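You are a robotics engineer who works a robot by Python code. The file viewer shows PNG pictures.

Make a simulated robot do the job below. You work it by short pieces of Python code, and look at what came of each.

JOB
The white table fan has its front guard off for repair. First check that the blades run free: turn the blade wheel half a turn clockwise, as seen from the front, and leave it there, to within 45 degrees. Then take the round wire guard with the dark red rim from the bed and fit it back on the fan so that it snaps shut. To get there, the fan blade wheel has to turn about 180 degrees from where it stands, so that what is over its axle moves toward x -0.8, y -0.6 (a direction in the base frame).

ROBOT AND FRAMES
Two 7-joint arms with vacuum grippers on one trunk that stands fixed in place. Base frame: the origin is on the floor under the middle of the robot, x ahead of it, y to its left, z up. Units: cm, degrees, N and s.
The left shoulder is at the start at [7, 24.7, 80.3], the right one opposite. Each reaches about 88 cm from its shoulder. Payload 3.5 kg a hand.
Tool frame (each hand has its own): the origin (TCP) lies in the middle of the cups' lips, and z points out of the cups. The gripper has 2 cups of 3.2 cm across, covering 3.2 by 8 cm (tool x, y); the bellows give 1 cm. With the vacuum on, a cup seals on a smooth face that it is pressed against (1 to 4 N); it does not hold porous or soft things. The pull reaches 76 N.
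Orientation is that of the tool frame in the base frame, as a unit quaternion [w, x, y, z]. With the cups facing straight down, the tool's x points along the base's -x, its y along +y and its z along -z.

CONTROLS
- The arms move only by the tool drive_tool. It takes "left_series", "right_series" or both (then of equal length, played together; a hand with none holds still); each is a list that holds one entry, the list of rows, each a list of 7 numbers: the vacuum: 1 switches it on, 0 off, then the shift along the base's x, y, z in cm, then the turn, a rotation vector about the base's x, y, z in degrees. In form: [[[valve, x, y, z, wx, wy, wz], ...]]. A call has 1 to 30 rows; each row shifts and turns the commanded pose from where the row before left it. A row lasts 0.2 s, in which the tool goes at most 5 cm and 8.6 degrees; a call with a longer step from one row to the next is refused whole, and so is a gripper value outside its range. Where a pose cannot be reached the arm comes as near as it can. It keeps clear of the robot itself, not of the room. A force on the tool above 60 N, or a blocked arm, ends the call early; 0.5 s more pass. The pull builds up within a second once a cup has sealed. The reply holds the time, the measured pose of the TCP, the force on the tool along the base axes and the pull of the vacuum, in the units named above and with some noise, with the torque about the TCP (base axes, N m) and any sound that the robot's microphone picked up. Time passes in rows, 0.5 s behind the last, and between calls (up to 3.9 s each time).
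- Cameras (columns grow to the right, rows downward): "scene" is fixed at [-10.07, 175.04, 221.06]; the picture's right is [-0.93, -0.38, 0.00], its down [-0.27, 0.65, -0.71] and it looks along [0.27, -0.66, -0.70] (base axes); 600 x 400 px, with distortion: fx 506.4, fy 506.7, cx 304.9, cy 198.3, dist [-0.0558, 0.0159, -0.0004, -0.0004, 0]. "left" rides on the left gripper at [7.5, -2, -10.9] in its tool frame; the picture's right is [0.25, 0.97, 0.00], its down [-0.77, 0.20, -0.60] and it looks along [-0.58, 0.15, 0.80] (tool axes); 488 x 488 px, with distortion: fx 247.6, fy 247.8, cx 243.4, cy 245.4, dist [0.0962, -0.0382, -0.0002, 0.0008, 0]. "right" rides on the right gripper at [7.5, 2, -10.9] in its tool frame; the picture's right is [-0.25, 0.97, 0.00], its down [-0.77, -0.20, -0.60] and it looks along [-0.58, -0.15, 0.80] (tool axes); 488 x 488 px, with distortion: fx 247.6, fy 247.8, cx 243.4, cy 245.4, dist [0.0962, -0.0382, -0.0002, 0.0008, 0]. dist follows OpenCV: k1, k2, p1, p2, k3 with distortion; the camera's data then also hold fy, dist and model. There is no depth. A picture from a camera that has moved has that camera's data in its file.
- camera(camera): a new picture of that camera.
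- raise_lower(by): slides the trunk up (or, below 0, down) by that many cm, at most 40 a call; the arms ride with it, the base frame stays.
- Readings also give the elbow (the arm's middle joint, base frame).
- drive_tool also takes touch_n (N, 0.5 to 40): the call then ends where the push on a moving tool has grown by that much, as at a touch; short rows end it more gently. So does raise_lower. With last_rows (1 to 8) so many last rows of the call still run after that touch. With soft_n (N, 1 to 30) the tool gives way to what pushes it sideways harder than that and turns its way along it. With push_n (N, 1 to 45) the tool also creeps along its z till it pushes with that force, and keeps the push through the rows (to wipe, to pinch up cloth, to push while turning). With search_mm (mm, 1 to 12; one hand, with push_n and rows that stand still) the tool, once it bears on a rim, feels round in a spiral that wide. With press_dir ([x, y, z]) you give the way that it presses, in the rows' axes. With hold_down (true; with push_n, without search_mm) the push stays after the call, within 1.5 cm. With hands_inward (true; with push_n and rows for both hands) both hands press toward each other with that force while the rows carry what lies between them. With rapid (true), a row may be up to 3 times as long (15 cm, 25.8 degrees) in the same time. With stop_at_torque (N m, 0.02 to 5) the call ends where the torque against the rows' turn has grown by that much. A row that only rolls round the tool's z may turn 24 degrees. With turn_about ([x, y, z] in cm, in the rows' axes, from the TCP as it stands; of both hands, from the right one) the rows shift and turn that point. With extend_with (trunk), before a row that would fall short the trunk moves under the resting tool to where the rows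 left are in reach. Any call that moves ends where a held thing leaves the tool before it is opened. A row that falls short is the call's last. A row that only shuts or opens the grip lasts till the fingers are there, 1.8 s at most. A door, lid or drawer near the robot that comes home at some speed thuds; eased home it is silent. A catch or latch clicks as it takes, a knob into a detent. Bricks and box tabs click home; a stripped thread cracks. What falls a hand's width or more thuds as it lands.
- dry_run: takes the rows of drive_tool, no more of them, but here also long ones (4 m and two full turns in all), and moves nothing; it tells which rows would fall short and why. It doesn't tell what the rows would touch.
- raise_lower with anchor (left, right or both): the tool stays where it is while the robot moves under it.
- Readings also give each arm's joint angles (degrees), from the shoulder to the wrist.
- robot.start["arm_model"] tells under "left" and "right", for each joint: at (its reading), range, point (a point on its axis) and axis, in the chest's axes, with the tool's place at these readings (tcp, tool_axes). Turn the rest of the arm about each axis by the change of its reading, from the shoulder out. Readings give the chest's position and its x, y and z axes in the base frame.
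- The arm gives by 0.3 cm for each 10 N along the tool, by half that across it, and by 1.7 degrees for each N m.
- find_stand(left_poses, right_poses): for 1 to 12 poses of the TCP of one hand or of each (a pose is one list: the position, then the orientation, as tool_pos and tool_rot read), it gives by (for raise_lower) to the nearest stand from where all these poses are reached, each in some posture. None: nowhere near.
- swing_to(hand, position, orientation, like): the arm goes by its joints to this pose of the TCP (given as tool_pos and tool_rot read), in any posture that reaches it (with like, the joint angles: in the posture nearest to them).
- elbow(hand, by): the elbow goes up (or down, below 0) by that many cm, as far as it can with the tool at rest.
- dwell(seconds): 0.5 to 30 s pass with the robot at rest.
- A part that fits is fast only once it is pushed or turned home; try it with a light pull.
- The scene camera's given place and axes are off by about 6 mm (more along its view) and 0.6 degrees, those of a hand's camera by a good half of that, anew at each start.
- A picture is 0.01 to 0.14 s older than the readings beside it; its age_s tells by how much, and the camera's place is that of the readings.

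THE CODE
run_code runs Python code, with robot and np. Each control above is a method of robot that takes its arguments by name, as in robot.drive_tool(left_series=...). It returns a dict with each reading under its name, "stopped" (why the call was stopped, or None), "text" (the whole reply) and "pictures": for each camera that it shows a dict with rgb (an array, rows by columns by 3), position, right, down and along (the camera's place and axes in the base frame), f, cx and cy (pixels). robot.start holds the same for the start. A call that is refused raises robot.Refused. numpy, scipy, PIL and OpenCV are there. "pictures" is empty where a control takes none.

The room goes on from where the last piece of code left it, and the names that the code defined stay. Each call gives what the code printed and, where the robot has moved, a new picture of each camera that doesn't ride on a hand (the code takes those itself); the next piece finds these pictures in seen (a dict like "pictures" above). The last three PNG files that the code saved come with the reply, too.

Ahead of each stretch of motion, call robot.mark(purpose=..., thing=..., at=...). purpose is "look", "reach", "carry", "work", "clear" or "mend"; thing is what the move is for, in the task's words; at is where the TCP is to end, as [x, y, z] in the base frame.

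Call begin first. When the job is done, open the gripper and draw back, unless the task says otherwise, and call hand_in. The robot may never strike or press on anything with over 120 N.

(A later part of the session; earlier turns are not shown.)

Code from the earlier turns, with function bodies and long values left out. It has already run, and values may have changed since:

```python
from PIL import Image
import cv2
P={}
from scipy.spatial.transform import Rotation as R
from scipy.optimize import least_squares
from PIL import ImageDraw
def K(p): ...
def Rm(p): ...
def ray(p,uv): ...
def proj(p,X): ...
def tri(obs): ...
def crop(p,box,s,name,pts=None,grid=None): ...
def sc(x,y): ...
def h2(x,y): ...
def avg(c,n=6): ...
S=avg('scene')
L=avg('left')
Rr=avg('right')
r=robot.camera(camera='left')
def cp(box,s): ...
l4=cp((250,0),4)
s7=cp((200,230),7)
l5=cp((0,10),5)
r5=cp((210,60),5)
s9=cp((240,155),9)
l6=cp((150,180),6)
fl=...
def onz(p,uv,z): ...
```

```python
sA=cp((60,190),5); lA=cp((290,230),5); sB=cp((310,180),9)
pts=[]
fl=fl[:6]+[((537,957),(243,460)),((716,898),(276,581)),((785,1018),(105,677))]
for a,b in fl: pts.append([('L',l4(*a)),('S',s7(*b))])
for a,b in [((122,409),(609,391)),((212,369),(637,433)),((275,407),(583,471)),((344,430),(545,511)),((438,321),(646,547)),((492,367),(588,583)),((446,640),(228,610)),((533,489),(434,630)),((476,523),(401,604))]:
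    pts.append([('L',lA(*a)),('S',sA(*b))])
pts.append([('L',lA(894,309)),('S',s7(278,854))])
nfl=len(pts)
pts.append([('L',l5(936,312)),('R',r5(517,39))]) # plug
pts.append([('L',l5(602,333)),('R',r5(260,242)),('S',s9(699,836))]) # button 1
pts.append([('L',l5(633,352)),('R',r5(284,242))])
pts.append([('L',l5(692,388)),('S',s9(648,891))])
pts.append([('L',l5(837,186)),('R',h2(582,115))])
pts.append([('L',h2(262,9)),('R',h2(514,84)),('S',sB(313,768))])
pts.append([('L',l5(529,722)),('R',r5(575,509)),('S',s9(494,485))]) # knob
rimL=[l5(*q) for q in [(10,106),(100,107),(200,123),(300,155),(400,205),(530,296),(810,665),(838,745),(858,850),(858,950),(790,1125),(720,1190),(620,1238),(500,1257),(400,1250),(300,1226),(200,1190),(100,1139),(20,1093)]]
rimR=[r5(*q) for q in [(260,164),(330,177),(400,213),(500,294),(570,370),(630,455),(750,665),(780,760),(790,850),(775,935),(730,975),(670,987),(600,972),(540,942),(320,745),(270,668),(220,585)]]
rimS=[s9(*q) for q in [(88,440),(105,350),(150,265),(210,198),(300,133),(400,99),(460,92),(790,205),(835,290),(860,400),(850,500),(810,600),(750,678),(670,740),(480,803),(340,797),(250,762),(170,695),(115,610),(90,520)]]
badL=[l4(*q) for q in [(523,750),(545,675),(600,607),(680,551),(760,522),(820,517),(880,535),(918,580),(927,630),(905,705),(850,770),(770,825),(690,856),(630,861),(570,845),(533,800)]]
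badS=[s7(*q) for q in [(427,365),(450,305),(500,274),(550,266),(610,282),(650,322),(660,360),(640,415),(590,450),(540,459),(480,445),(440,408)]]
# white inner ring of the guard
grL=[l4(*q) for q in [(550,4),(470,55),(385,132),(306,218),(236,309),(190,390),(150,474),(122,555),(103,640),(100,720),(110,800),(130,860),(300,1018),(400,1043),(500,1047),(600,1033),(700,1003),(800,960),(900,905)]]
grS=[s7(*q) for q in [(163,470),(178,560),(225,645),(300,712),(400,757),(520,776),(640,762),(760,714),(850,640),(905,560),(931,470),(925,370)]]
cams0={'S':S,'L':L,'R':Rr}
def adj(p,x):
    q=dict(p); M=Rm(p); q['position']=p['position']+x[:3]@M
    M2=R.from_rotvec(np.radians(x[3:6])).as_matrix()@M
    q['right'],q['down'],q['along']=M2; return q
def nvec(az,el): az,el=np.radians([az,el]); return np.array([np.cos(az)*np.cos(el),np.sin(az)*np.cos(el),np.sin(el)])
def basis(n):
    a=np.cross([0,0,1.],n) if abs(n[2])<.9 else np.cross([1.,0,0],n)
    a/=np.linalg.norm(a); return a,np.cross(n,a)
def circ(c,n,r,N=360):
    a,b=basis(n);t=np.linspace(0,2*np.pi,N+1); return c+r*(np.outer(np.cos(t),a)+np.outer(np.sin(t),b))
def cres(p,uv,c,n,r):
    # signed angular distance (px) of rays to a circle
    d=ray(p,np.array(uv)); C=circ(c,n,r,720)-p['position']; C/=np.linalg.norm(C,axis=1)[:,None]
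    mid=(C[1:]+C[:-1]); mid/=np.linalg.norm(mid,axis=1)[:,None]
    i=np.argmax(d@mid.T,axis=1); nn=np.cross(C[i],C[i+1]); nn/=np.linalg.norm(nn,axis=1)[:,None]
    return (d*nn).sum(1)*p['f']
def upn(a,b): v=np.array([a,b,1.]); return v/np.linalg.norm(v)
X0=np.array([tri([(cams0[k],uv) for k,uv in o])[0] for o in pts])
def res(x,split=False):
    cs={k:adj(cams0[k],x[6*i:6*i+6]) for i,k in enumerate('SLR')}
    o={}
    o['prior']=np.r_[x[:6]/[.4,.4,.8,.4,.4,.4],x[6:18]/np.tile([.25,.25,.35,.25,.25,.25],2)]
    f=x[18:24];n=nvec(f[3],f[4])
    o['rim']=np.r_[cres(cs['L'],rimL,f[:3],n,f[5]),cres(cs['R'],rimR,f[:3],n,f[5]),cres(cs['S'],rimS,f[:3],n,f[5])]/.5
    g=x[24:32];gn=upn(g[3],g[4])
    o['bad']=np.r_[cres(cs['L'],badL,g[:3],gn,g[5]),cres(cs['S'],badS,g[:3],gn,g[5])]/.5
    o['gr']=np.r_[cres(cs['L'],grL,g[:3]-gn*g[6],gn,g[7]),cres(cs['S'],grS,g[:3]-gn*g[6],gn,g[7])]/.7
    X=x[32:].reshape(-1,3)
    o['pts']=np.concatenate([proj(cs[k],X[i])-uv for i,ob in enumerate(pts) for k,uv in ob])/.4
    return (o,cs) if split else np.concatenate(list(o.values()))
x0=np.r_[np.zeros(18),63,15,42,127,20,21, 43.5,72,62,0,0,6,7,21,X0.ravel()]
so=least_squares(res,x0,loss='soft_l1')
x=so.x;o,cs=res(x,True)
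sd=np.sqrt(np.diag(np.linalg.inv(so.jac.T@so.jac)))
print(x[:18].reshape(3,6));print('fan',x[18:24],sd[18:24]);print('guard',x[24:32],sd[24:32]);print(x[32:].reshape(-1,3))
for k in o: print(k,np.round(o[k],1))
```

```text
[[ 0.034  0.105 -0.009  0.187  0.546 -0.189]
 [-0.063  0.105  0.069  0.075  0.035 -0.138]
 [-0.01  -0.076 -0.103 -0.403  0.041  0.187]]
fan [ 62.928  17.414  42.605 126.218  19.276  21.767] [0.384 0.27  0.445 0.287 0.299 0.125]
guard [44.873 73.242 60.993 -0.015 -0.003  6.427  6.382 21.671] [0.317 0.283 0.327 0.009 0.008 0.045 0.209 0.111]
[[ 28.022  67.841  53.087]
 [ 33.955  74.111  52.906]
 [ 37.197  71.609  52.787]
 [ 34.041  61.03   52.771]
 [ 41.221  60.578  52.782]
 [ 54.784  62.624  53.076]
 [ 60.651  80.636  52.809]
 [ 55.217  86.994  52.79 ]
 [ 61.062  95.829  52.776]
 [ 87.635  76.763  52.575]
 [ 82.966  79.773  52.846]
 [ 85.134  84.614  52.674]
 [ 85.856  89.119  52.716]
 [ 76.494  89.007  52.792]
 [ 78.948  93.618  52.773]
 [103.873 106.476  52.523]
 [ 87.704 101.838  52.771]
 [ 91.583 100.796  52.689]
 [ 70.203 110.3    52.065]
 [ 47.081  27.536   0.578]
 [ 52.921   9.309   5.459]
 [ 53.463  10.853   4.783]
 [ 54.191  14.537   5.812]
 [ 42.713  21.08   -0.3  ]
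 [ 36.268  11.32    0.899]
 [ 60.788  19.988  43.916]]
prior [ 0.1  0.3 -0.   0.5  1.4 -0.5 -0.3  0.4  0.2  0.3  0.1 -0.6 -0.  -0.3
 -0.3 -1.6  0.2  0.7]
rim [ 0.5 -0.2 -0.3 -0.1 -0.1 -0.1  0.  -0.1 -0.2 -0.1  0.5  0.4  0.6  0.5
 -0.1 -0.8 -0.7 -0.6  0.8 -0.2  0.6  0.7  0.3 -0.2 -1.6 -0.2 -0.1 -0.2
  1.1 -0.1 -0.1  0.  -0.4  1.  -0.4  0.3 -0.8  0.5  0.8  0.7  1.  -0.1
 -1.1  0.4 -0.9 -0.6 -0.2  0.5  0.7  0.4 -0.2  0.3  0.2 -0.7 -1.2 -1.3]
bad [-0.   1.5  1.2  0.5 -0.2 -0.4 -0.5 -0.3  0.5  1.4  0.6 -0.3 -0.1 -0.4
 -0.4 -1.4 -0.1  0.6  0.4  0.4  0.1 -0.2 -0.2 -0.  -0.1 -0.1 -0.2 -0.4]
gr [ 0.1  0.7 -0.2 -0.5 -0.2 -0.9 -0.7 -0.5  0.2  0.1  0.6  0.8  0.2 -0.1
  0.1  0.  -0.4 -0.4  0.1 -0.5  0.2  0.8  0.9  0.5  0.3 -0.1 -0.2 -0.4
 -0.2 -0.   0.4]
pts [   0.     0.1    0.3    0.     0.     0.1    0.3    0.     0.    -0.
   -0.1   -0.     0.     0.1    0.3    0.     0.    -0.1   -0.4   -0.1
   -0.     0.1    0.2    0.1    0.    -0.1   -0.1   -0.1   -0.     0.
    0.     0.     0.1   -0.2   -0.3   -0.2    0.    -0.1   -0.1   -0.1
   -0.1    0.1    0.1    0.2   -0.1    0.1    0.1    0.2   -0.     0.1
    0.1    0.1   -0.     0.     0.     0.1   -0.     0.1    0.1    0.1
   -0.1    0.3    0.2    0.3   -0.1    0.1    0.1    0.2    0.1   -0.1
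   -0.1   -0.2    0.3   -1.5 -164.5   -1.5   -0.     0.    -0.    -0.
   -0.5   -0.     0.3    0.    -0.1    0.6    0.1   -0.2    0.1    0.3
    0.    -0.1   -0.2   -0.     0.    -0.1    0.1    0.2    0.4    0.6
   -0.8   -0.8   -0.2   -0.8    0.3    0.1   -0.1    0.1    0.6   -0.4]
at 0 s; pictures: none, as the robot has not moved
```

```python
pts.pop(18); X0=np.delete(X0,18,0)
x0=np.r_[x[:32],X0.ravel()]
so=least_squares(res,x0,loss='soft_l1'); x=so.x;o,cs=res(x,True); xBA=x.copy()
print(x[:18].reshape(3,6));print('fan',x[18:24]);print('guard',x[24:32])
FC=x[18:21].copy();FN=nvec(x[21],x[22]);FU=np.cross([0,0,1],FN);FU/=np.linalg.norm(FU);FV=np.cross(FN,FU)
FM=np.array([FU,FV,FN]);print(FM, 'knob',FM@(x[-3:]-FC))
bl={('L',0):[l5(*q) for q in [(260,275),(275,243),(320,233),(380,250),(450,290),(520,350),(590,425),(650,520),(685,600),(694,660),(680,703),(640,719),(270,340),(310,425),(370,520),(440,610)]],
('L',2):[l5(*q) for q in [(640,738),(690,735),(750,760),(800,815),(828,900),(815,990),(770,1070),(700,1125),(600,1150),(520,1132),(465,1085),(447,1030)]],
('L',1):[l5(*q) for q in [(30,417),(100,455),(180,530),(250,605),(497,860),(475,935),(420,1000),(350,1040),(280,1047),(200,1035),(100,990),(10,925)]],
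('S',0):[s9(*q) for q in [(600,457),(680,447),(740,455),(780,485),(791,525),(770,590),(720,650),(650,695),(560,714),(490,703),(445,665)]],
('S',2):[s9(*q) for q in [(137,480),(150,400),(195,340),(260,313),(310,327),(150,570),(190,645),(250,693),(320,704),(390,675),(435,625)]],
('S',1):[s9(*q) for q in [(367,275),(385,210),(430,165),(380,345),(415,395),(700,205),(725,270),(705,330),(650,365)]],
('R',0):[r5(*q) for q in [(303,220),(315,206),(350,218),(400,262),(450,322),(490,385),(315,255),(360,313),(410,372)]],
('R',1):[r5(*q) for q in [(218,490),(238,453),(280,465),(350,508),(225,555),(265,635),(320,710),(560,838),(645,760),(640,680),(600,610)]],
('R',2):[r5(*q) for q in [(660,485),(700,545),(730,620),(746,710),(740,800),(715,855),(670,875),(625,860)]]}
def blade(b,k,N=360,local=False):
    th,rc,zc,a,bb,pit,cone,sk=b; th=np.radians(th+120*k);pit,cone,sk=np.radians([pit,cone,sk])
    er=np.array([np.cos(th),np.sin(th),0]);et=np.array([-np.sin(th),np.cos(th),0]);ez=np.array([0,0,1.])
    e1=er*np.cos(cone)+ez*np.sin(cone); e3=np.cross(e1,et); e2=et*np.cos(pit)+e3*np.sin(pit)
    f1=e1*np.cos(sk)+e2*np.sin(sk); f2=-e1*np.sin(sk)+e2*np.cos(sk)
    t=np.linspace(0,2*np.pi,N+1); Pp=er*rc+ez*zc+np.outer(a*np.cos(t),f1)+np.outer(bb*np.sin(t),f2)
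    return Pp if local else FC+Pp@FM
def curveres(p,uv,C):
    d=ray(p,np.array(uv)); C=C-p['position']; C/=np.linalg.norm(C,axis=1)[:,None]
    mid=(C[1:]+C[:-1]); mid/=np.linalg.norm(mid,axis=1)[:,None]
    i=np.argmax(d@mid.T,axis=1); nn=np.cross(C[i],C[i+1]); nn/=np.linalg.norm(nn,axis=1)[:,None]
    return (d*nn).sum(1)*p['f']
best=None
for pit in (25,-25):
    s=least_squares(lambda b:np.concatenate([curveres(cs[c],uv,blade(b,k)) for (c,k),uv in bl.items()]),[-50,10,0,9,7,pit,0,0],loss='soft_l1')
    print(s.cost,s.x)
    if best is None or s.cost<best.cost: best=s
B=best.x; print(np.round(best.fun,1))
Pl=blade(B,0,36,True)
for q in Pl: print(np.round([np.hypot(*q[:2]),np.degrees(np.arctan2(q[1],q[0]))-B[0],q[2]],1))
for c,box,s_,nm in [('L',(0,10,200,280),4,'l.png'),('R',(210,60,390,280),4,'r.png'),('S',(240,155,345,280),8,'s.png')]:
    crop(cs[c],box,s_,nm,pts=[(col,proj(cs[c],blade(B,k,60))) for k,col in enumerate(['red','lime','blue'])]+[('cyan',proj(cs[c],circ(FC,FN,x[23],72))),('magenta',proj(cs[c],FC+np.outer(np.arange(0,24),FV)))])
```

```text
[[ 0.036  0.116 -0.01   0.182  0.548 -0.165]
 [-0.066  0.107  0.064  0.074  0.032 -0.149]
 [-0.009 -0.074 -0.101 -0.415  0.04   0.172]]
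fan [ 62.92   17.421  42.614 126.203  19.293  21.762]
guard [44.871 73.244 61.001 -0.015 -0.003  6.427  6.38  21.671]
[[-0.807 -0.591  0.   ]
 [ 0.195 -0.267  0.944]
 [-0.557  0.762  0.33 ]] knob [0.209 0.135 3.587]
51.904526498537 [-53.57   11.073   0.31    8.176  11.044  12.389  -6.053   3.888]
51.90452780417972 [-53.57   11.073   0.31    8.176  11.044  12.389  -6.052   3.884]
[ 0.6  0.9  0.3 -0.1  0.1  0.1  0.6  0.4  0.5  0.2 -0.4 -1.5 -0.5 -1.6
 -1.9 -1.   2.2  1.8  0.  -1.5 -0.8 -0.2  0.3 -0.  -0.4  0.6  2.   1.8
  1.5 -0.5 -4.9 -7.7  3.3  0.5 -1.5 -0.3  0.3  0.8  0.2 -0.5 -0.  -0.6
 -0.1  0.3  0.4  0.2  0.4  0.5 -0.1 -0.3 -0.1 -0.9 -0.5  0.1  1.1  0.6
 -0.5 -0.   0.1 -0.2 -0.1  0.9 -1.1 -0.   0.3 -0.8  0.5 -0.4  0.4  0.3
 -1.7  1.3 -0.6  0.5  1.1  1.   0.2  1.6  0.1 -0.9 -0.9  1.  -2.5 -7.
 -1.5 -0.9  0.8  0.3 -0.7  3.2  4.5 -0.2 -1.4 -0.8 -0.1  0.2 -0.  -0.2
  2. ]
[19.2  1.6 -0.4]
[19.1  7.2  0. ]
[19.  12.7  0.4]
[18.8 18.1  0.9]
[18.5 23.4  1.3]
[18.1 28.4  1.7]
[17.6 33.1  2. ]
[16.9 37.6  2.3]
[16.1 41.7  2.6]
[15.1 45.5  2.7]
[13.9 48.9  2.8]
[12.6 51.7  2.8]
[11.2 54.   2.8]
[ 9.6 55.3  2.6]
[ 7.9 55.1  2.4]
[ 6.2 52.4  2.2]
[ 4.6 44.1  1.8]
[ 3.3 24.1  1.5]
[  3.  -10.4   1.1]
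[  4.  -37.3   0.6]
[  5.5 -49.3   0.2]
[  7.3 -53.8  -0.3]
[  9.  -54.8  -0.7]
[ 10.6 -54.1  -1.1]
[ 12.1 -52.2  -1.4]
[ 13.5 -49.6  -1.7]
[ 14.7 -46.5  -2. ]
[ 15.8 -42.9  -2.1]
[ 16.7 -39.   -2.2]
[ 17.4 -34.7  -2.2]
[ 18.  -30.2  -2.2]
[ 18.4 -25.3  -2. ]
[ 18.8 -20.3  -1.8]
[ 19.  -15.   -1.5]
[19.1 -9.5 -1.2]
[19.2 -4.  -0.8]
[19.2  1.6 -0.4]
at 0 s; pictures: l.png, r.png, s.png
```

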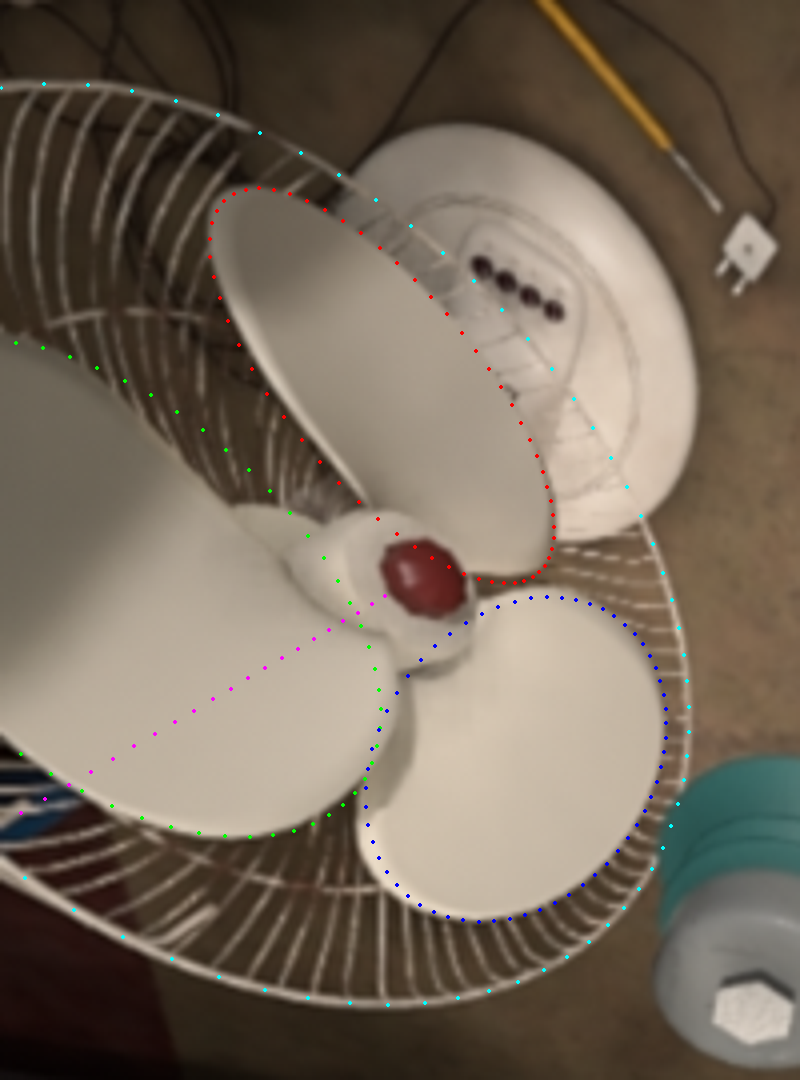

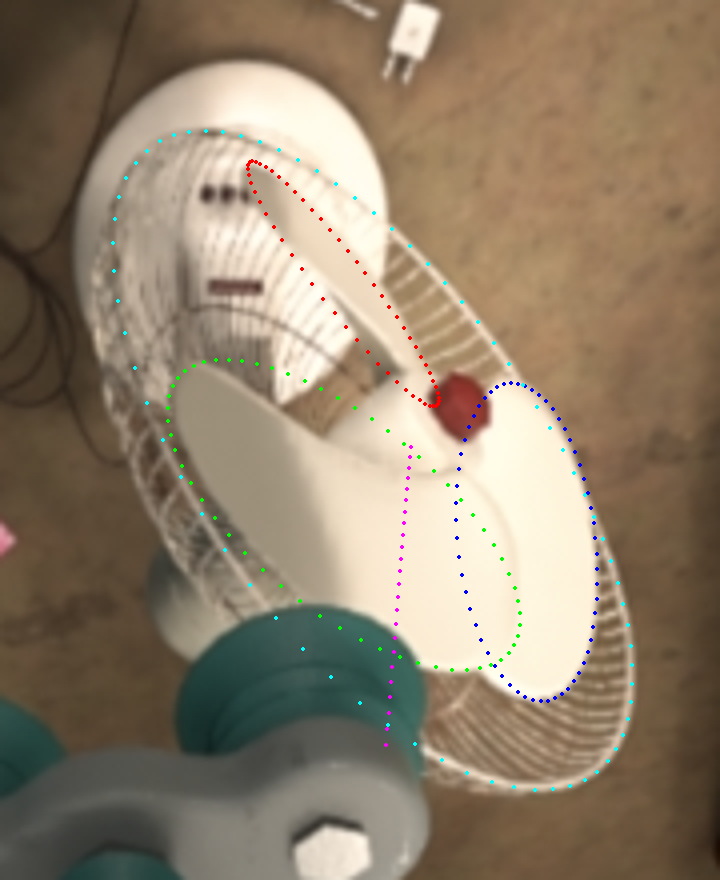

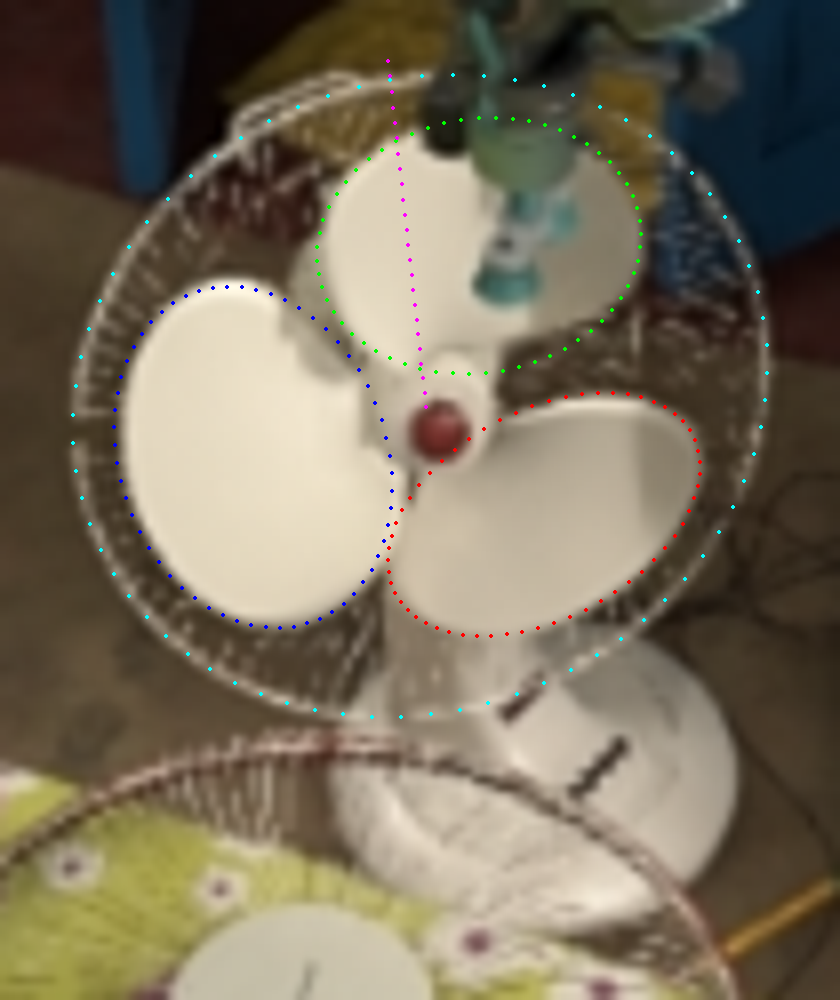

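```python
def blade2(c,k,N=360,local=False,rot=0):
    t=np.linspace(0,2*np.pi,N+1)
    F=np.c_[np.ones_like(t),np.cos(t),np.sin(t),np.cos(2*t),np.sin(2*t),np.cos(3*t),np.sin(3*t)]
    Pp=blade(B,0,N,True)+F@c.reshape(7,3)
    Pp=R.from_euler('z',120*k+rot,degrees=True).apply(Pp)
    return Pp if local else FC+Pp@FM
s=least_squares(lambda c:np.r_[np.concatenate([curveres(cs[cn],uv,blade2(c,k)) for (cn,k),uv in bl.items()])/.5,c/.7],np.zeros(21),loss='soft_l1')
BC=s.x;print(s.cost,np.abs(s.fun).max())
for q in blade2(BC,0,36,True): print(np.round([np.hypot(*q[:2]),np.degrees(np.arctan2(q[1],q[0]))+120,q[2]],1),end=' ')
def q2R(q): return R.from_quat([q[1],q[2],q[3],q[0]])
def R2q(r): q=r.as_quat(); return [q[3],q[0],q[1],q[2]]
def fanpt(r,th,z): return FC+np.array([r*np.cos(np.radians(th)),r*np.sin(np.radians(th)),z])@FM
def fanR(th):
    xx=np.cos(np.radians(th))*FU+np.sin(np.radians(th))*FV; zz=-FN
    return R.from_matrix(np.array([xx,np.cross(zz,xx),zz]).T)
def rows_from(poses,p0,R0,valve):
    rows=[]
    for p,r_ in poses:
        rows.append([valve,*(np.array(p)-p0),*np.degrees((r_*R0.inv()).as_rotvec())]); p0=np.array(p);R0=r_
    return [[float(v) for v in r_] for r_ in rows]
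def bez(cp_,s):
    a=np.array(cp_,float)
    while len(a)>1: a=a[:-1]*(1-s)+a[1:]*s
    return a[0]
def ease(n,ramp=3):
    v=np.minimum(1,np.minimum((np.arange(n)+.7)/ramp,(n-np.arange(n)-.3)/ramp)); return np.cumsum(v)/v.sum()
def path(cp_,R0,R1,n,r0=0,r1=1,ramp=3):
    ss=np.linspace(0,1,400);Q=np.array([bez(cp_,s) for s in ss]);al=np.r_[0,np.cumsum(np.linalg.norm(np.diff(Q,axis=0),axis=1))]
    rv=(R1*R0.inv()).as_rotvec();out=[]
    for e in ease(n,ramp):
        s=np.interp(e*al[-1],al,ss); f=np.clip((e-r0)/(r1-r0),0,1)
        out.append((bez(cp_,s),R.from_rotvec(rv*f)*R0))
    return out
st=robot.start
p0=np.array(st['left_tool_pos']);R0=q2R(st['left_tool_rot'])
print()
for th in (215,240,270,286,310,330): print(th,np.degrees((fanR(th)*R0.inv()).magnitude()))
GB=x[24:27].copy()
clip=onz(cs['S'],s7(932,564),53.8);print('clip',clip,np.degrees(np.arctan2(*(clip-GB)[1::-1])),np.linalg.norm((clip-GB)[:2]))
a=onz(cs['L'],l4(668,713),61.5);b=onz(cs['L'],l4(792,720),61.5);print('text',a,b,np.degrees(np.arctan2(*(a-b)[1::-1])))
print('text centre',tri([(cs['L'],l4(730,717)),(cs['S'],s7(543,351))]))
for th in (240,286):
    po=path([p0,fanpt(15,130,22),fanpt(15,130,9)],R0,fanR(th),16)+[(fanpt(14,a_,.3),fanR(th)) for a_ in np.linspace(130,-55,12)]
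    d=robot.dry_run(left_series=[rows_from(po,p0,R0,0)]);print(d)
```

```text
24.13766773419378 2.282313291400164
[19.2 70.3 -0.2] [19.1 75.9  0.2] [18.9 81.4  0.6] [18.6 86.7  1. ] [18.3 91.7  1.3] [18.  96.4  1.5] [ 17.5 100.8   1.7] [ 16.9 104.8   2. ] [ 15.9 108.6   2.2] [ 14.7 112.2   2.4] [ 13.3 115.5   2.7] [ 11.6 118.6   3. ] [  9.8 121.3   3.2] [  8.1 123.    3.3] [  6.4 122.8   3.2] [  4.9 118.9   3. ] [  3.8 108.2   2.5] [ 3.2 88.2  1.8] [ 3.3 64.3  1. ] [ 4.1 46.   0.2] [ 5.2 34.4 -0.6] [ 6.5 26.6 -1.3] [ 7.9 21.2 -1.8] [ 9.4 17.5 -2.2] [10.8 15.4 -2.4] [12.3 14.8 -2.5] [13.6 15.9 -2.4] [14.8 18.4 -2.3] [15.9 22.2 -2.2] [16.8 27.2 -2.1] [17.5 33.  -1.9] [18.1 39.3 -1.8] [18.6 45.8 -1.6] [19.  52.2 -1.3] [19.2 58.4 -1. ] [19.3 64.5 -0.6] [19.2 70.3 -0.2] 
215 123.38345430291193
240 105.32546626881175
270 86.7555673767791
286 79.08418270467426
310 71.94520063196452
330 71.00549964599891
clip [21.977 73.017 53.8  ] -179.43131604781212 22.895226043134496
text [45.305 71.392 61.5  ] [44.527 75.783 61.5  ] -79.94320679600263
text centre (array([44.849, 73.234, 61.937]), [array([-0. ,  0.1]), array([0., 0.])])
{'stopped': None, 'text': 'every row is in reach', 'every row is in reach': '', 'pictures': {}}
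{'stopped': None, 'text': 'every row is in reach', 'every row is in reach': '', 'pictures': {}}
at 0 s; pictures: scene
```

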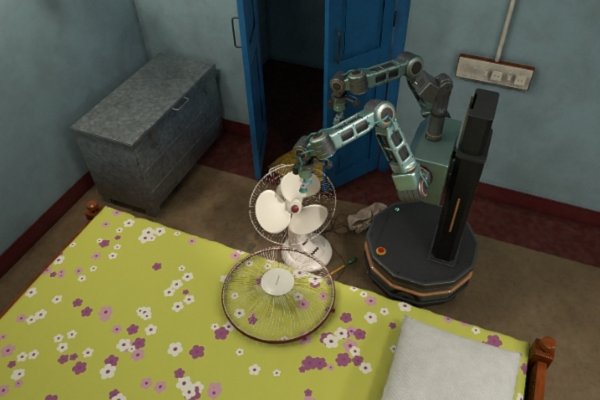

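```python
LOG=[];VIEWS=[]
def show(r):
    print('stopped',r['stopped']); print('\n'.join(l for l in r['text'].split('\n') if not l.startswith('chest axes')))
cur={'left':(p0.copy(),R0),'right':(np.array(st['right_tool_pos']),q2R(st['right_tool_rot']))}
def go(poses,valve,hand='left',**kw):
    rows=rows_from(poses,*cur[hand],valve)
    r=robot.drive_tool(**{hand+'_series':[rows]},**kw); LOG.append(r)
    if r['stopped'] is None and not any(k in kw for k in('push_n','soft_n')): cur[hand]=(np.array(poses[-1][0]),poses[-1][1])
    else: cur[hand]=(np.array(r[hand+'_tool_pos']),q2R(r[hand+'_tool_rot']))
    show(r); return r
RF=fanR(286)
def wheelrot(th,r=12.5):
    # wheel turn (deg, negative = clockwise) at which the edge touches a cup
    T=FM@(fanpt(r,th,0)-FC); yy=FM@RF.apply([0,1,0])
    for rot in np.arange(th-160,th-100,.5):
        E=blade2(BC,1,360,True,rot);E=E[E[:,2]>.6]
        if min(np.linalg.norm(E[:,:2]-(T+s_*2.4*yy)[:2],axis=1).min() for s_ in(-1,1))<1.5: return rot
for th in (145,140,135,120,90,60,30,0,-30,-45,-50): print(th,wheelrot(th))
pre=fanpt(12.5,142,8)
robot.mark(purpose='reach',thing='fan blade wheel',at=[float(v) for v in fanpt(12.5,142,.6)])
po=path([p0,fanpt(13,142,20),pre],R0,RF,13,ramp=2.5)
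r=go(po,0)
V=avg('left',3);VIEWS.append(V);Va=adj(V,xBA[6:12])
crop(Va,(0,0,488,488),2,'l.png',pts=[('cyan',proj(Va,circ(FC,FN,x[23],72)[5:36])),('lime',proj(Va,blade2(BC,1,60)))])
```

```text
145 8.0
140 3.0
135 -2.0
120 -16.0
90 -42.0
60 -66.5
30 -96.0
0 -133.0
-30 -167.0
-45 -182.0
-50 -187.0
stopped None
time_s: 3.1
left_tool_pos: [67.76, 27.43, 52.65]
left_tool_rot: [0.475, 0.264, 0.771, -0.331]
left_ft_force: [0.3, -0.2, 0.1]
left_ft_torque: [0.02, 0.01, 0.01]
left_pull: 0.1
left_joint angles: [98.2, 24.1, -8.5, 66.8, -72.2, 1.8, -40.7]
left_elbow: [39.52, 39.67, 82.06]
right_tool_pos: [45.52, 5.24, 90.26]
right_tool_rot: [0.0, 0.0, 1.0, 0.001]
right_ft_force: [0.3, 1.0, 0.3]
right_ft_torque: [-0.02, 0.01, 0.02]
right_pull: 0.1
right_joint angles: [157.2, -11.9, 51.7, 74.2, 55.1, -76.8, -2.5]
right_elbow: [22.34, -15.04, 111.32]
left joints allow a turn about the tool's z of: [140.0, -290.0]
trunk travel left (down, up): [-29.9, 54.1]
chest position: [-0.03, -0.03, 80.3]
at 3 s; pictures: scene, l.png
```

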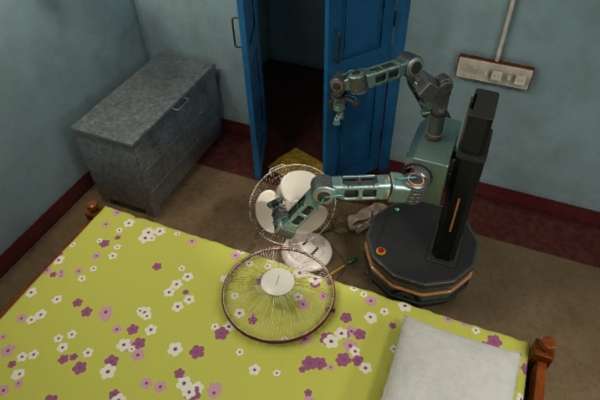

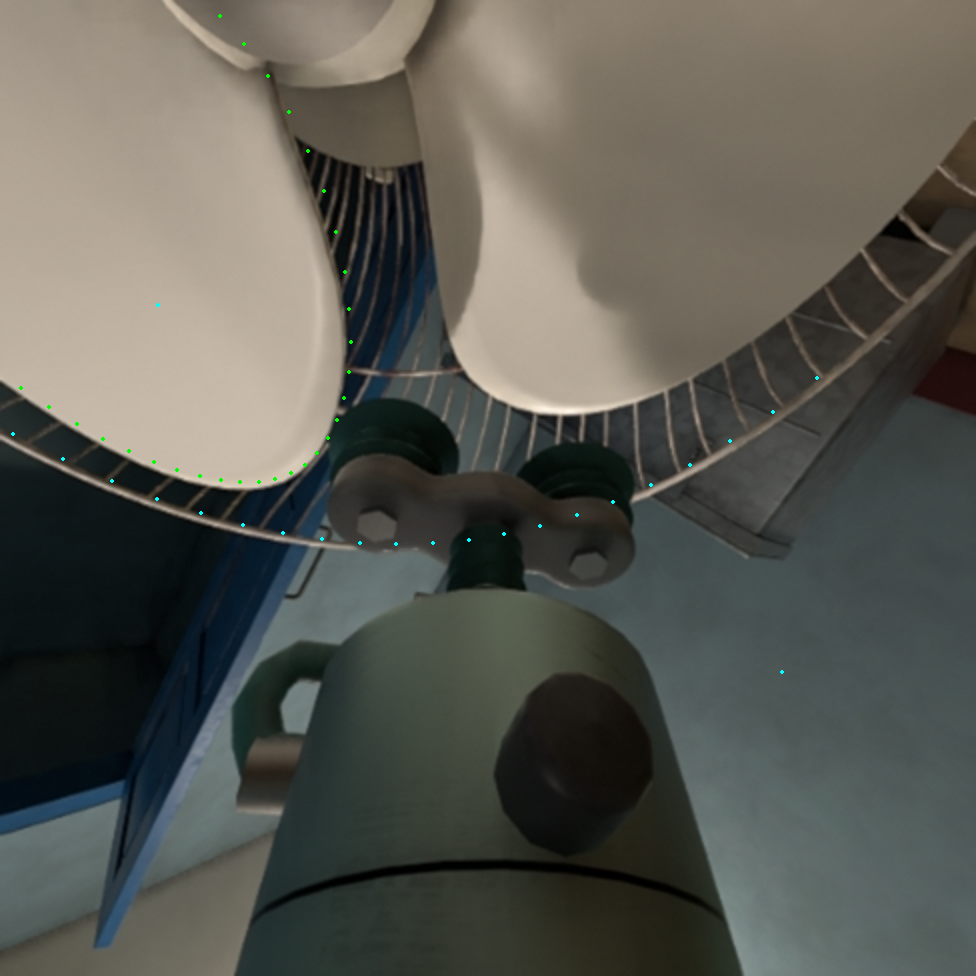

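```python
S1=avg('scene')
po=[(fanpt(12.5,142,z),RF) for z in (6,4,2.2)]+[(fanpt(12.5,140.5,1.0),RF)]+[(fanpt(12.5,a,.7),RF) for a in np.linspace(137,90,9)]
robot.mark(purpose='work',thing='fan blade wheel',at=[float(v) for v in fanpt(12.5,-43,.7)])
r=go(po,0,touch_n=6)
V=avg('left',3);VIEWS.append(V);Va=adj(V,xBA[6:12])
def vis(p,X):
    c=(X-p['position'])@Rm(p).T; m=(c[:,2]>0)&(np.hypot(c[:,0],c[:,1])<1.4*c[:,2]); return proj(p,X[m]) if m.any() else np.zeros((0,2))
def overlay(Va,rot,name='l.png',box=(0,0,488,488),s=2):
    crop(Va,box,s,name,pts=[('cyan',vis(Va,circ(FC,FN,x[23],72)))]+[(col,vis(Va,blade2(BC,k,60,rot=rot))) for k,col in enumerate(['red','lime','blue'])])
overlay(Va,-42)
overlay(adj(avg('scene',3),xBA[:6]),-42,'s.png',(240,155,345,280),8)
crop(S1,(240,155,345,280),8,'r.png')
```

```text
stopped None
time_s: 10.8
left_tool_pos: [64.89, 14.64, 54.72]
left_tool_rot: [0.476, 0.264, 0.772, -0.33]
left_ft_force: [-0.5, 1.1, -0.1]
left_ft_torque: [0.01, 0.0, -0.02]
left_pull: 0.1
left_joint angles: [107.1, 12.2, -5.5, 88.5, -65.4, 14.8, -48.4]
left_elbow: [41.38, 32.69, 87.6]
right_tool_pos: [45.52, 5.24, 90.26]
right_tool_rot: [0.0, 0.0, 1.0, 0.001]
right_ft_force: [0.3, -0.1, 0.5]
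right_ft_torque: [-0.02, -0.01, -0.01]
right_pull: 0.0
right_joint angles: [157.2, -11.9, 51.7, 74.2, 55.1, -76.9, -2.5]
right_elbow: [22.24, -14.8, 111.23]
left joints allow a turn about the tool's z of: [130.0, -250.0]
trunk travel left (down, up): [-29.9, 54.1]
chest position: [-0.03, -0.04, 80.3]
at 11 s; pictures: scene, l.png, s.png, r.png
```

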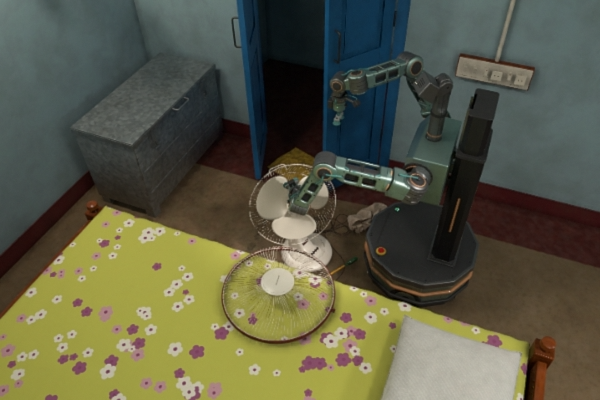

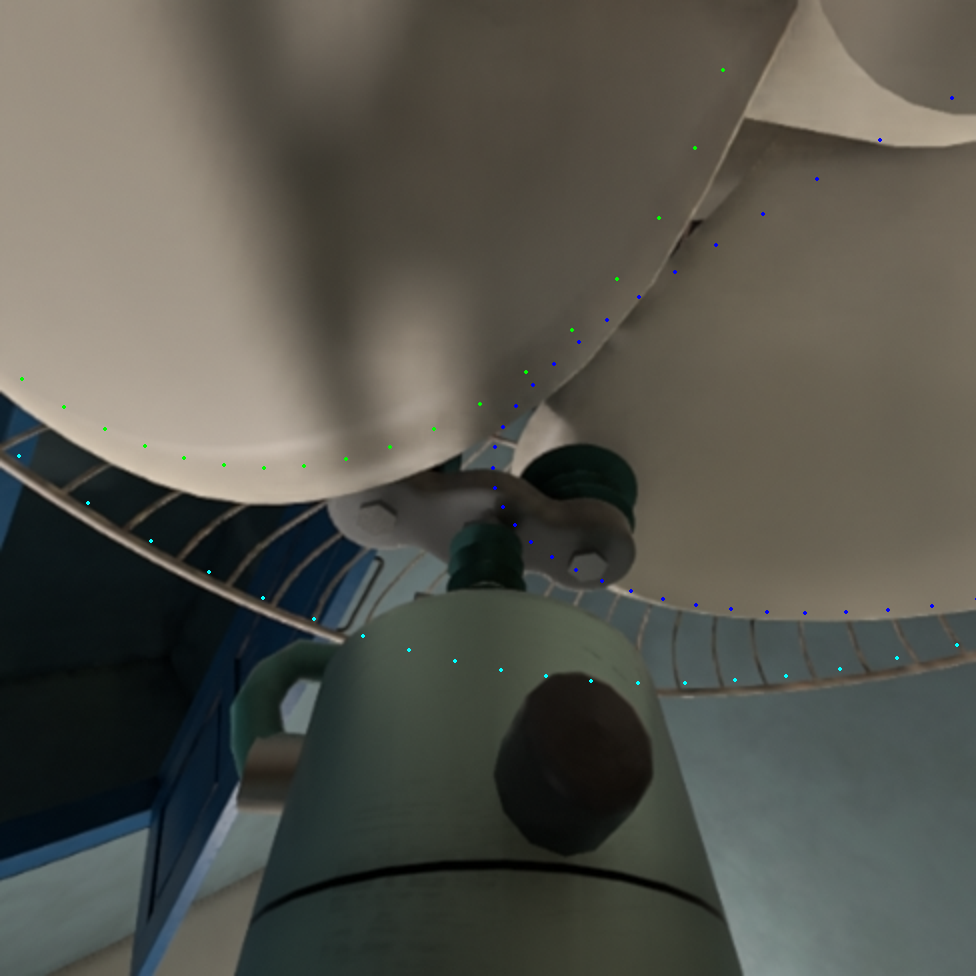

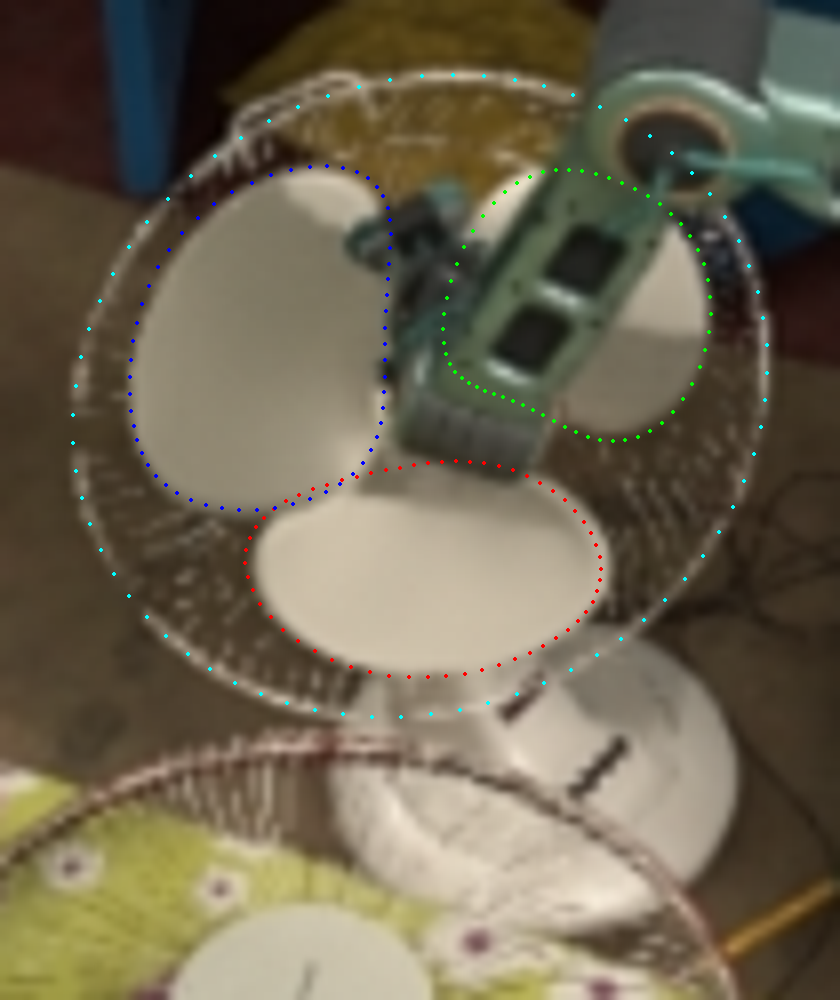

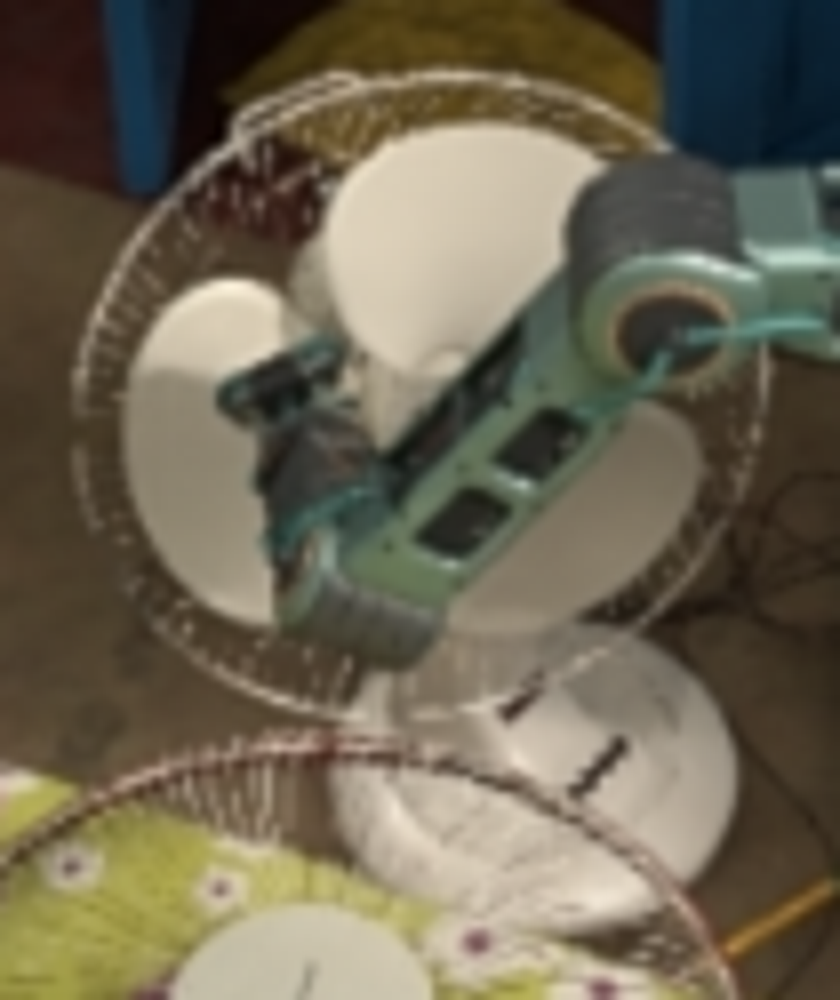

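```python
po=[(fanpt(12.5,90-136*e,.7),RF) for e in ease(26,4)]
print(robot.dry_run(left_series=[rows_from(po,*cur['left'],0)])['text'])
r=go(po,0)
V=avg('left',3);VIEWS.append(V);Va=adj(V,xBA[6:12])
overlay(Va,-180)
overlay(adj(avg('scene',3),xBA[:6]),-180,'s.png',(240,155,345,280),8)
overlay(adj(avg('right',3),xBA[12:18]),-180,'r.png',(190,40,410,280),4)
```

```text
every row is in reach
stopped None
time_s: 16.3
left_tool_pos: [53.62, 15.27, 34.48]
left_tool_rot: [0.475, 0.264, 0.771, -0.331]
left_ft_force: [-0.3, 0.2, 0.6]
left_ft_torque: [0.01, -0.02, -0.03]
left_pull: 0.2
left_joint angles: [75.8, 19.1, 4.8, 79.6, -70.8, 16.5, -71.4]
left_elbow: [38.97, 35.95, 69.13]
right_tool_pos: [45.52, 5.24, 90.26]
right_tool_rot: [0.0, 0.0, 1.0, 0.001]
right_ft_force: [0.0, 0.1, 0.0]
right_ft_torque: [0.01, 0.03, 0.0]
right_pull: 0.0
right_joint angles: [157.2, -11.9, 51.7, 74.2, 55.1, -76.9, -2.6]
right_elbow: [22.24, -14.8, 111.23]
left joints allow a turn about the tool's z of: [110.0, -280.0]
trunk travel left (down, up): [-29.9, 54.1]
chest position: [-0.03, -0.04, 80.28]
heard: click
at 16 s; pictures: scene, l.png, s.png, r.png
```

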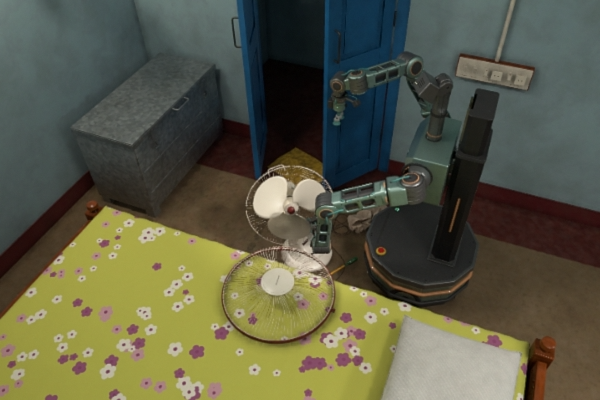

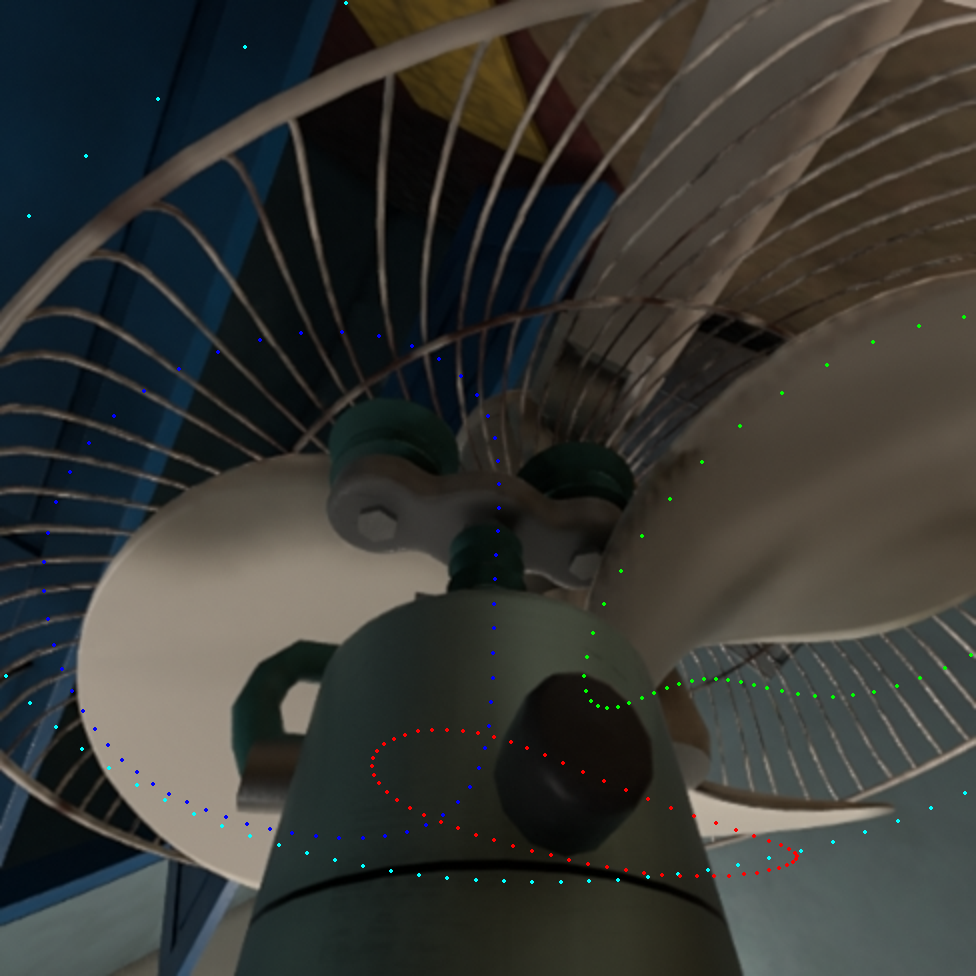

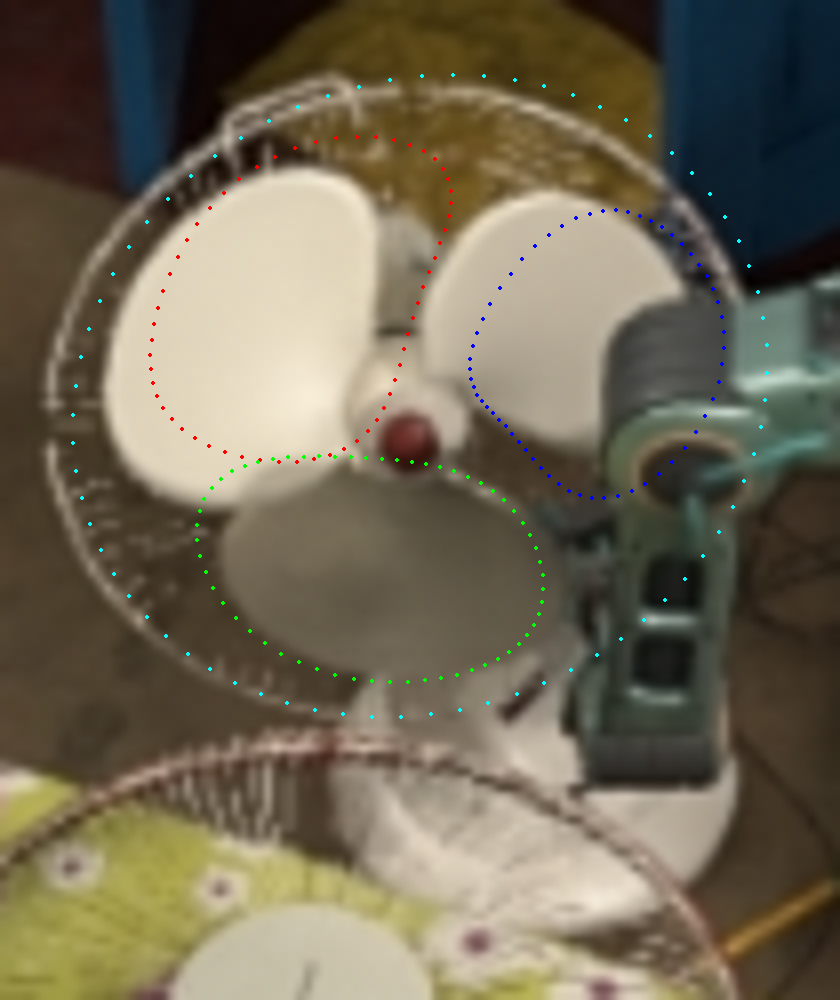

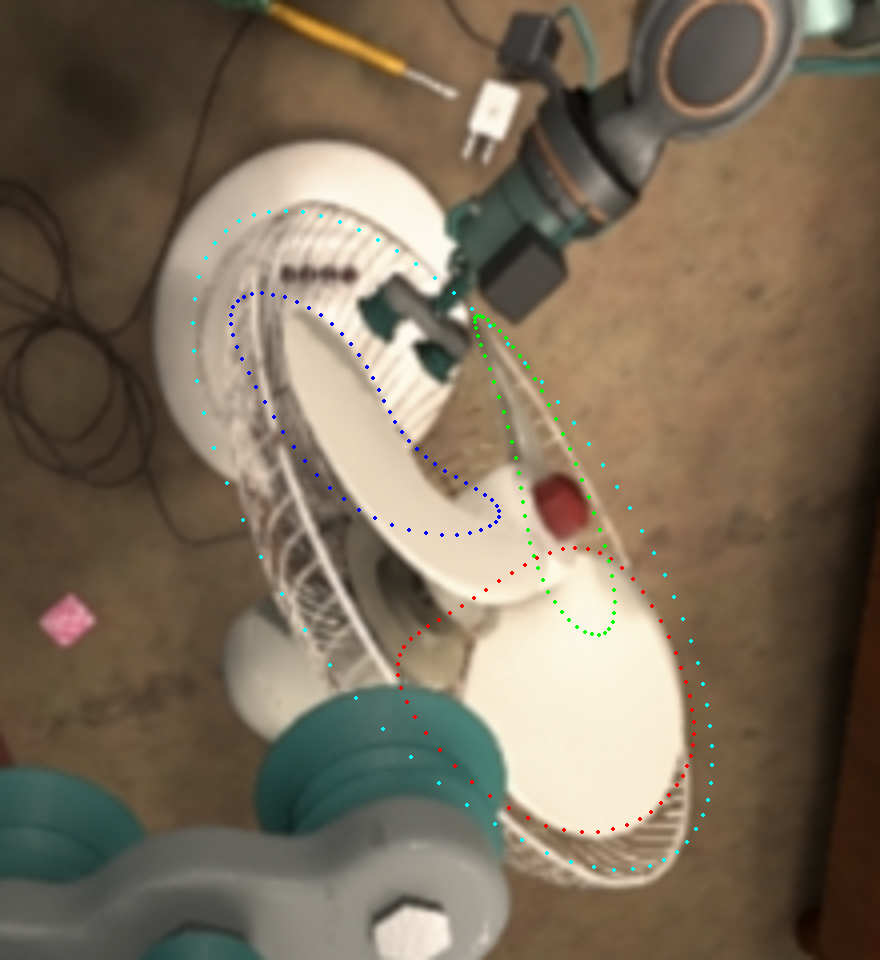

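```python
S2=avg('scene');R2=avg('right');L2=VIEWS[2]
s8=cp((240,155),8); r4=cp((190,40),4)
rimS2=[s8(*q) for q in [(50,380),(70,295),(115,222),(180,162),(270,113),(400,91),(480,97),(570,124),(650,172),(730,280),(55,480),(85,560),(140,630),(200,675),(280,705)]]
rimR2=[r4(*q) for q in [(300,500),(340,590),(385,668),(260,350),(520,835),(570,872),(620,884),(665,860),(686,800),(620,550),(550,420),(320,204),(380,226)]]
rimL2=[h2(*q) for q in [(10,322),(100,230),(200,156),(300,95),(400,50),(500,14),(10,770),(80,818),(170,855),(870,790),(960,748),(720,838)]]
def fitrim(obs,f0,rad=None):
    s=least_squares(lambda f:np.concatenate([cres(p,uv,f[:3],nvec(f[3],f[4]),rad or f[5]) for p,uv in obs]),f0,loss='soft_l1',f_scale=.5)
    print(np.round(s.fun,1));return s.x
cS=adj(S2,xBA[:6]);cR=adj(R2,xBA[12:18]);cL=adj(L2,xBA[6:12])
print(R2['position'])
f2=fitrim([(cS,rimS2),(cR,rimR2)],xBA[18:23],xBA[23]);print(f2, xBA[18:24])
print('turn',np.degrees(np.arccos(nvec(*f2[3:5])@FN)))
FC0,FN0,FU0,FV0,FM0=FC,FN,FU,FV,FM
def setfan(f):
    global FC,FN,FU,FV,FM
    FC=np.array(f[:3]);FN=nvec(f[3],f[4]);FU=np.cross([0,0,1],FN);FU/=np.linalg.norm(FU);FV=np.cross(FN,FU);FM=np.array([FU,FV,FN])
setfan(f2)
ax=np.cross(FN0,FN);print('axis',ax/np.linalg.norm(ax))
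b2={0:[s8(*q) for q in [(104,380),(125,290),(190,210),(300,168),(360,190),(378,260),(130,465),(200,506)]],2:[s8(*q) for q in [(424,320),(460,235),(550,191),(640,220),(470,400),(550,440)]],1:[s8(*q) for q in [(221,560),(260,630),(340,670)]]}
s=least_squares(lambda a:np.concatenate([curveres(cS,uv,blade2(BC,k,rot=a[0])) for k,uv in b2.items()]),[-165.]);print(s.x,np.round(s.fun,1));rot=s.x[0]
overlay(cL,rot);overlay(cR,rot,'r.png',(190,40,410,280),4)
a=Image.fromarray(S['rgb']).crop((235,155,345,280)).resize((660,750),Image.BICUBIC);b=Image.fromarray(S2['rgb']).crop((235,155,345,280)).resize((660,750),Image.BICUBIC)
im=Image.new('RGB',(1320,750));im.paste(a,(0,0));im.paste(b,(660,0));im.save('s.png')
```

```text
[ 37.99   7.09 101.04]
[-0.4  0.2  0.3  0.3  0.4 -0.  -0.1  0.1  0.4  0.3 -0.4 -0.1  0.2  0.5
  0.2 -0.  -0.1 -0.3 -0.1  0.1  0.4 -0.5 -0.8  0.4  0.1 -0.1 -0.3 -0.1]
[ 64.28   18.317  42.136 118.695  17.714] [ 62.92   17.421  42.614 126.203  19.293  21.762]
turn 7.291390309241197
axis [-0.349  0.146 -0.926]
[-161.155] [-0.4 -0.7 -0.6  0.3  0.2  0.6 -0.6  0.4 -0.9 -0.1  0.4  1.1 -1.  -0.9
 -0.4  0.2 -0.1]
at 16 s; pictures: l.png, r.png, s.png
```

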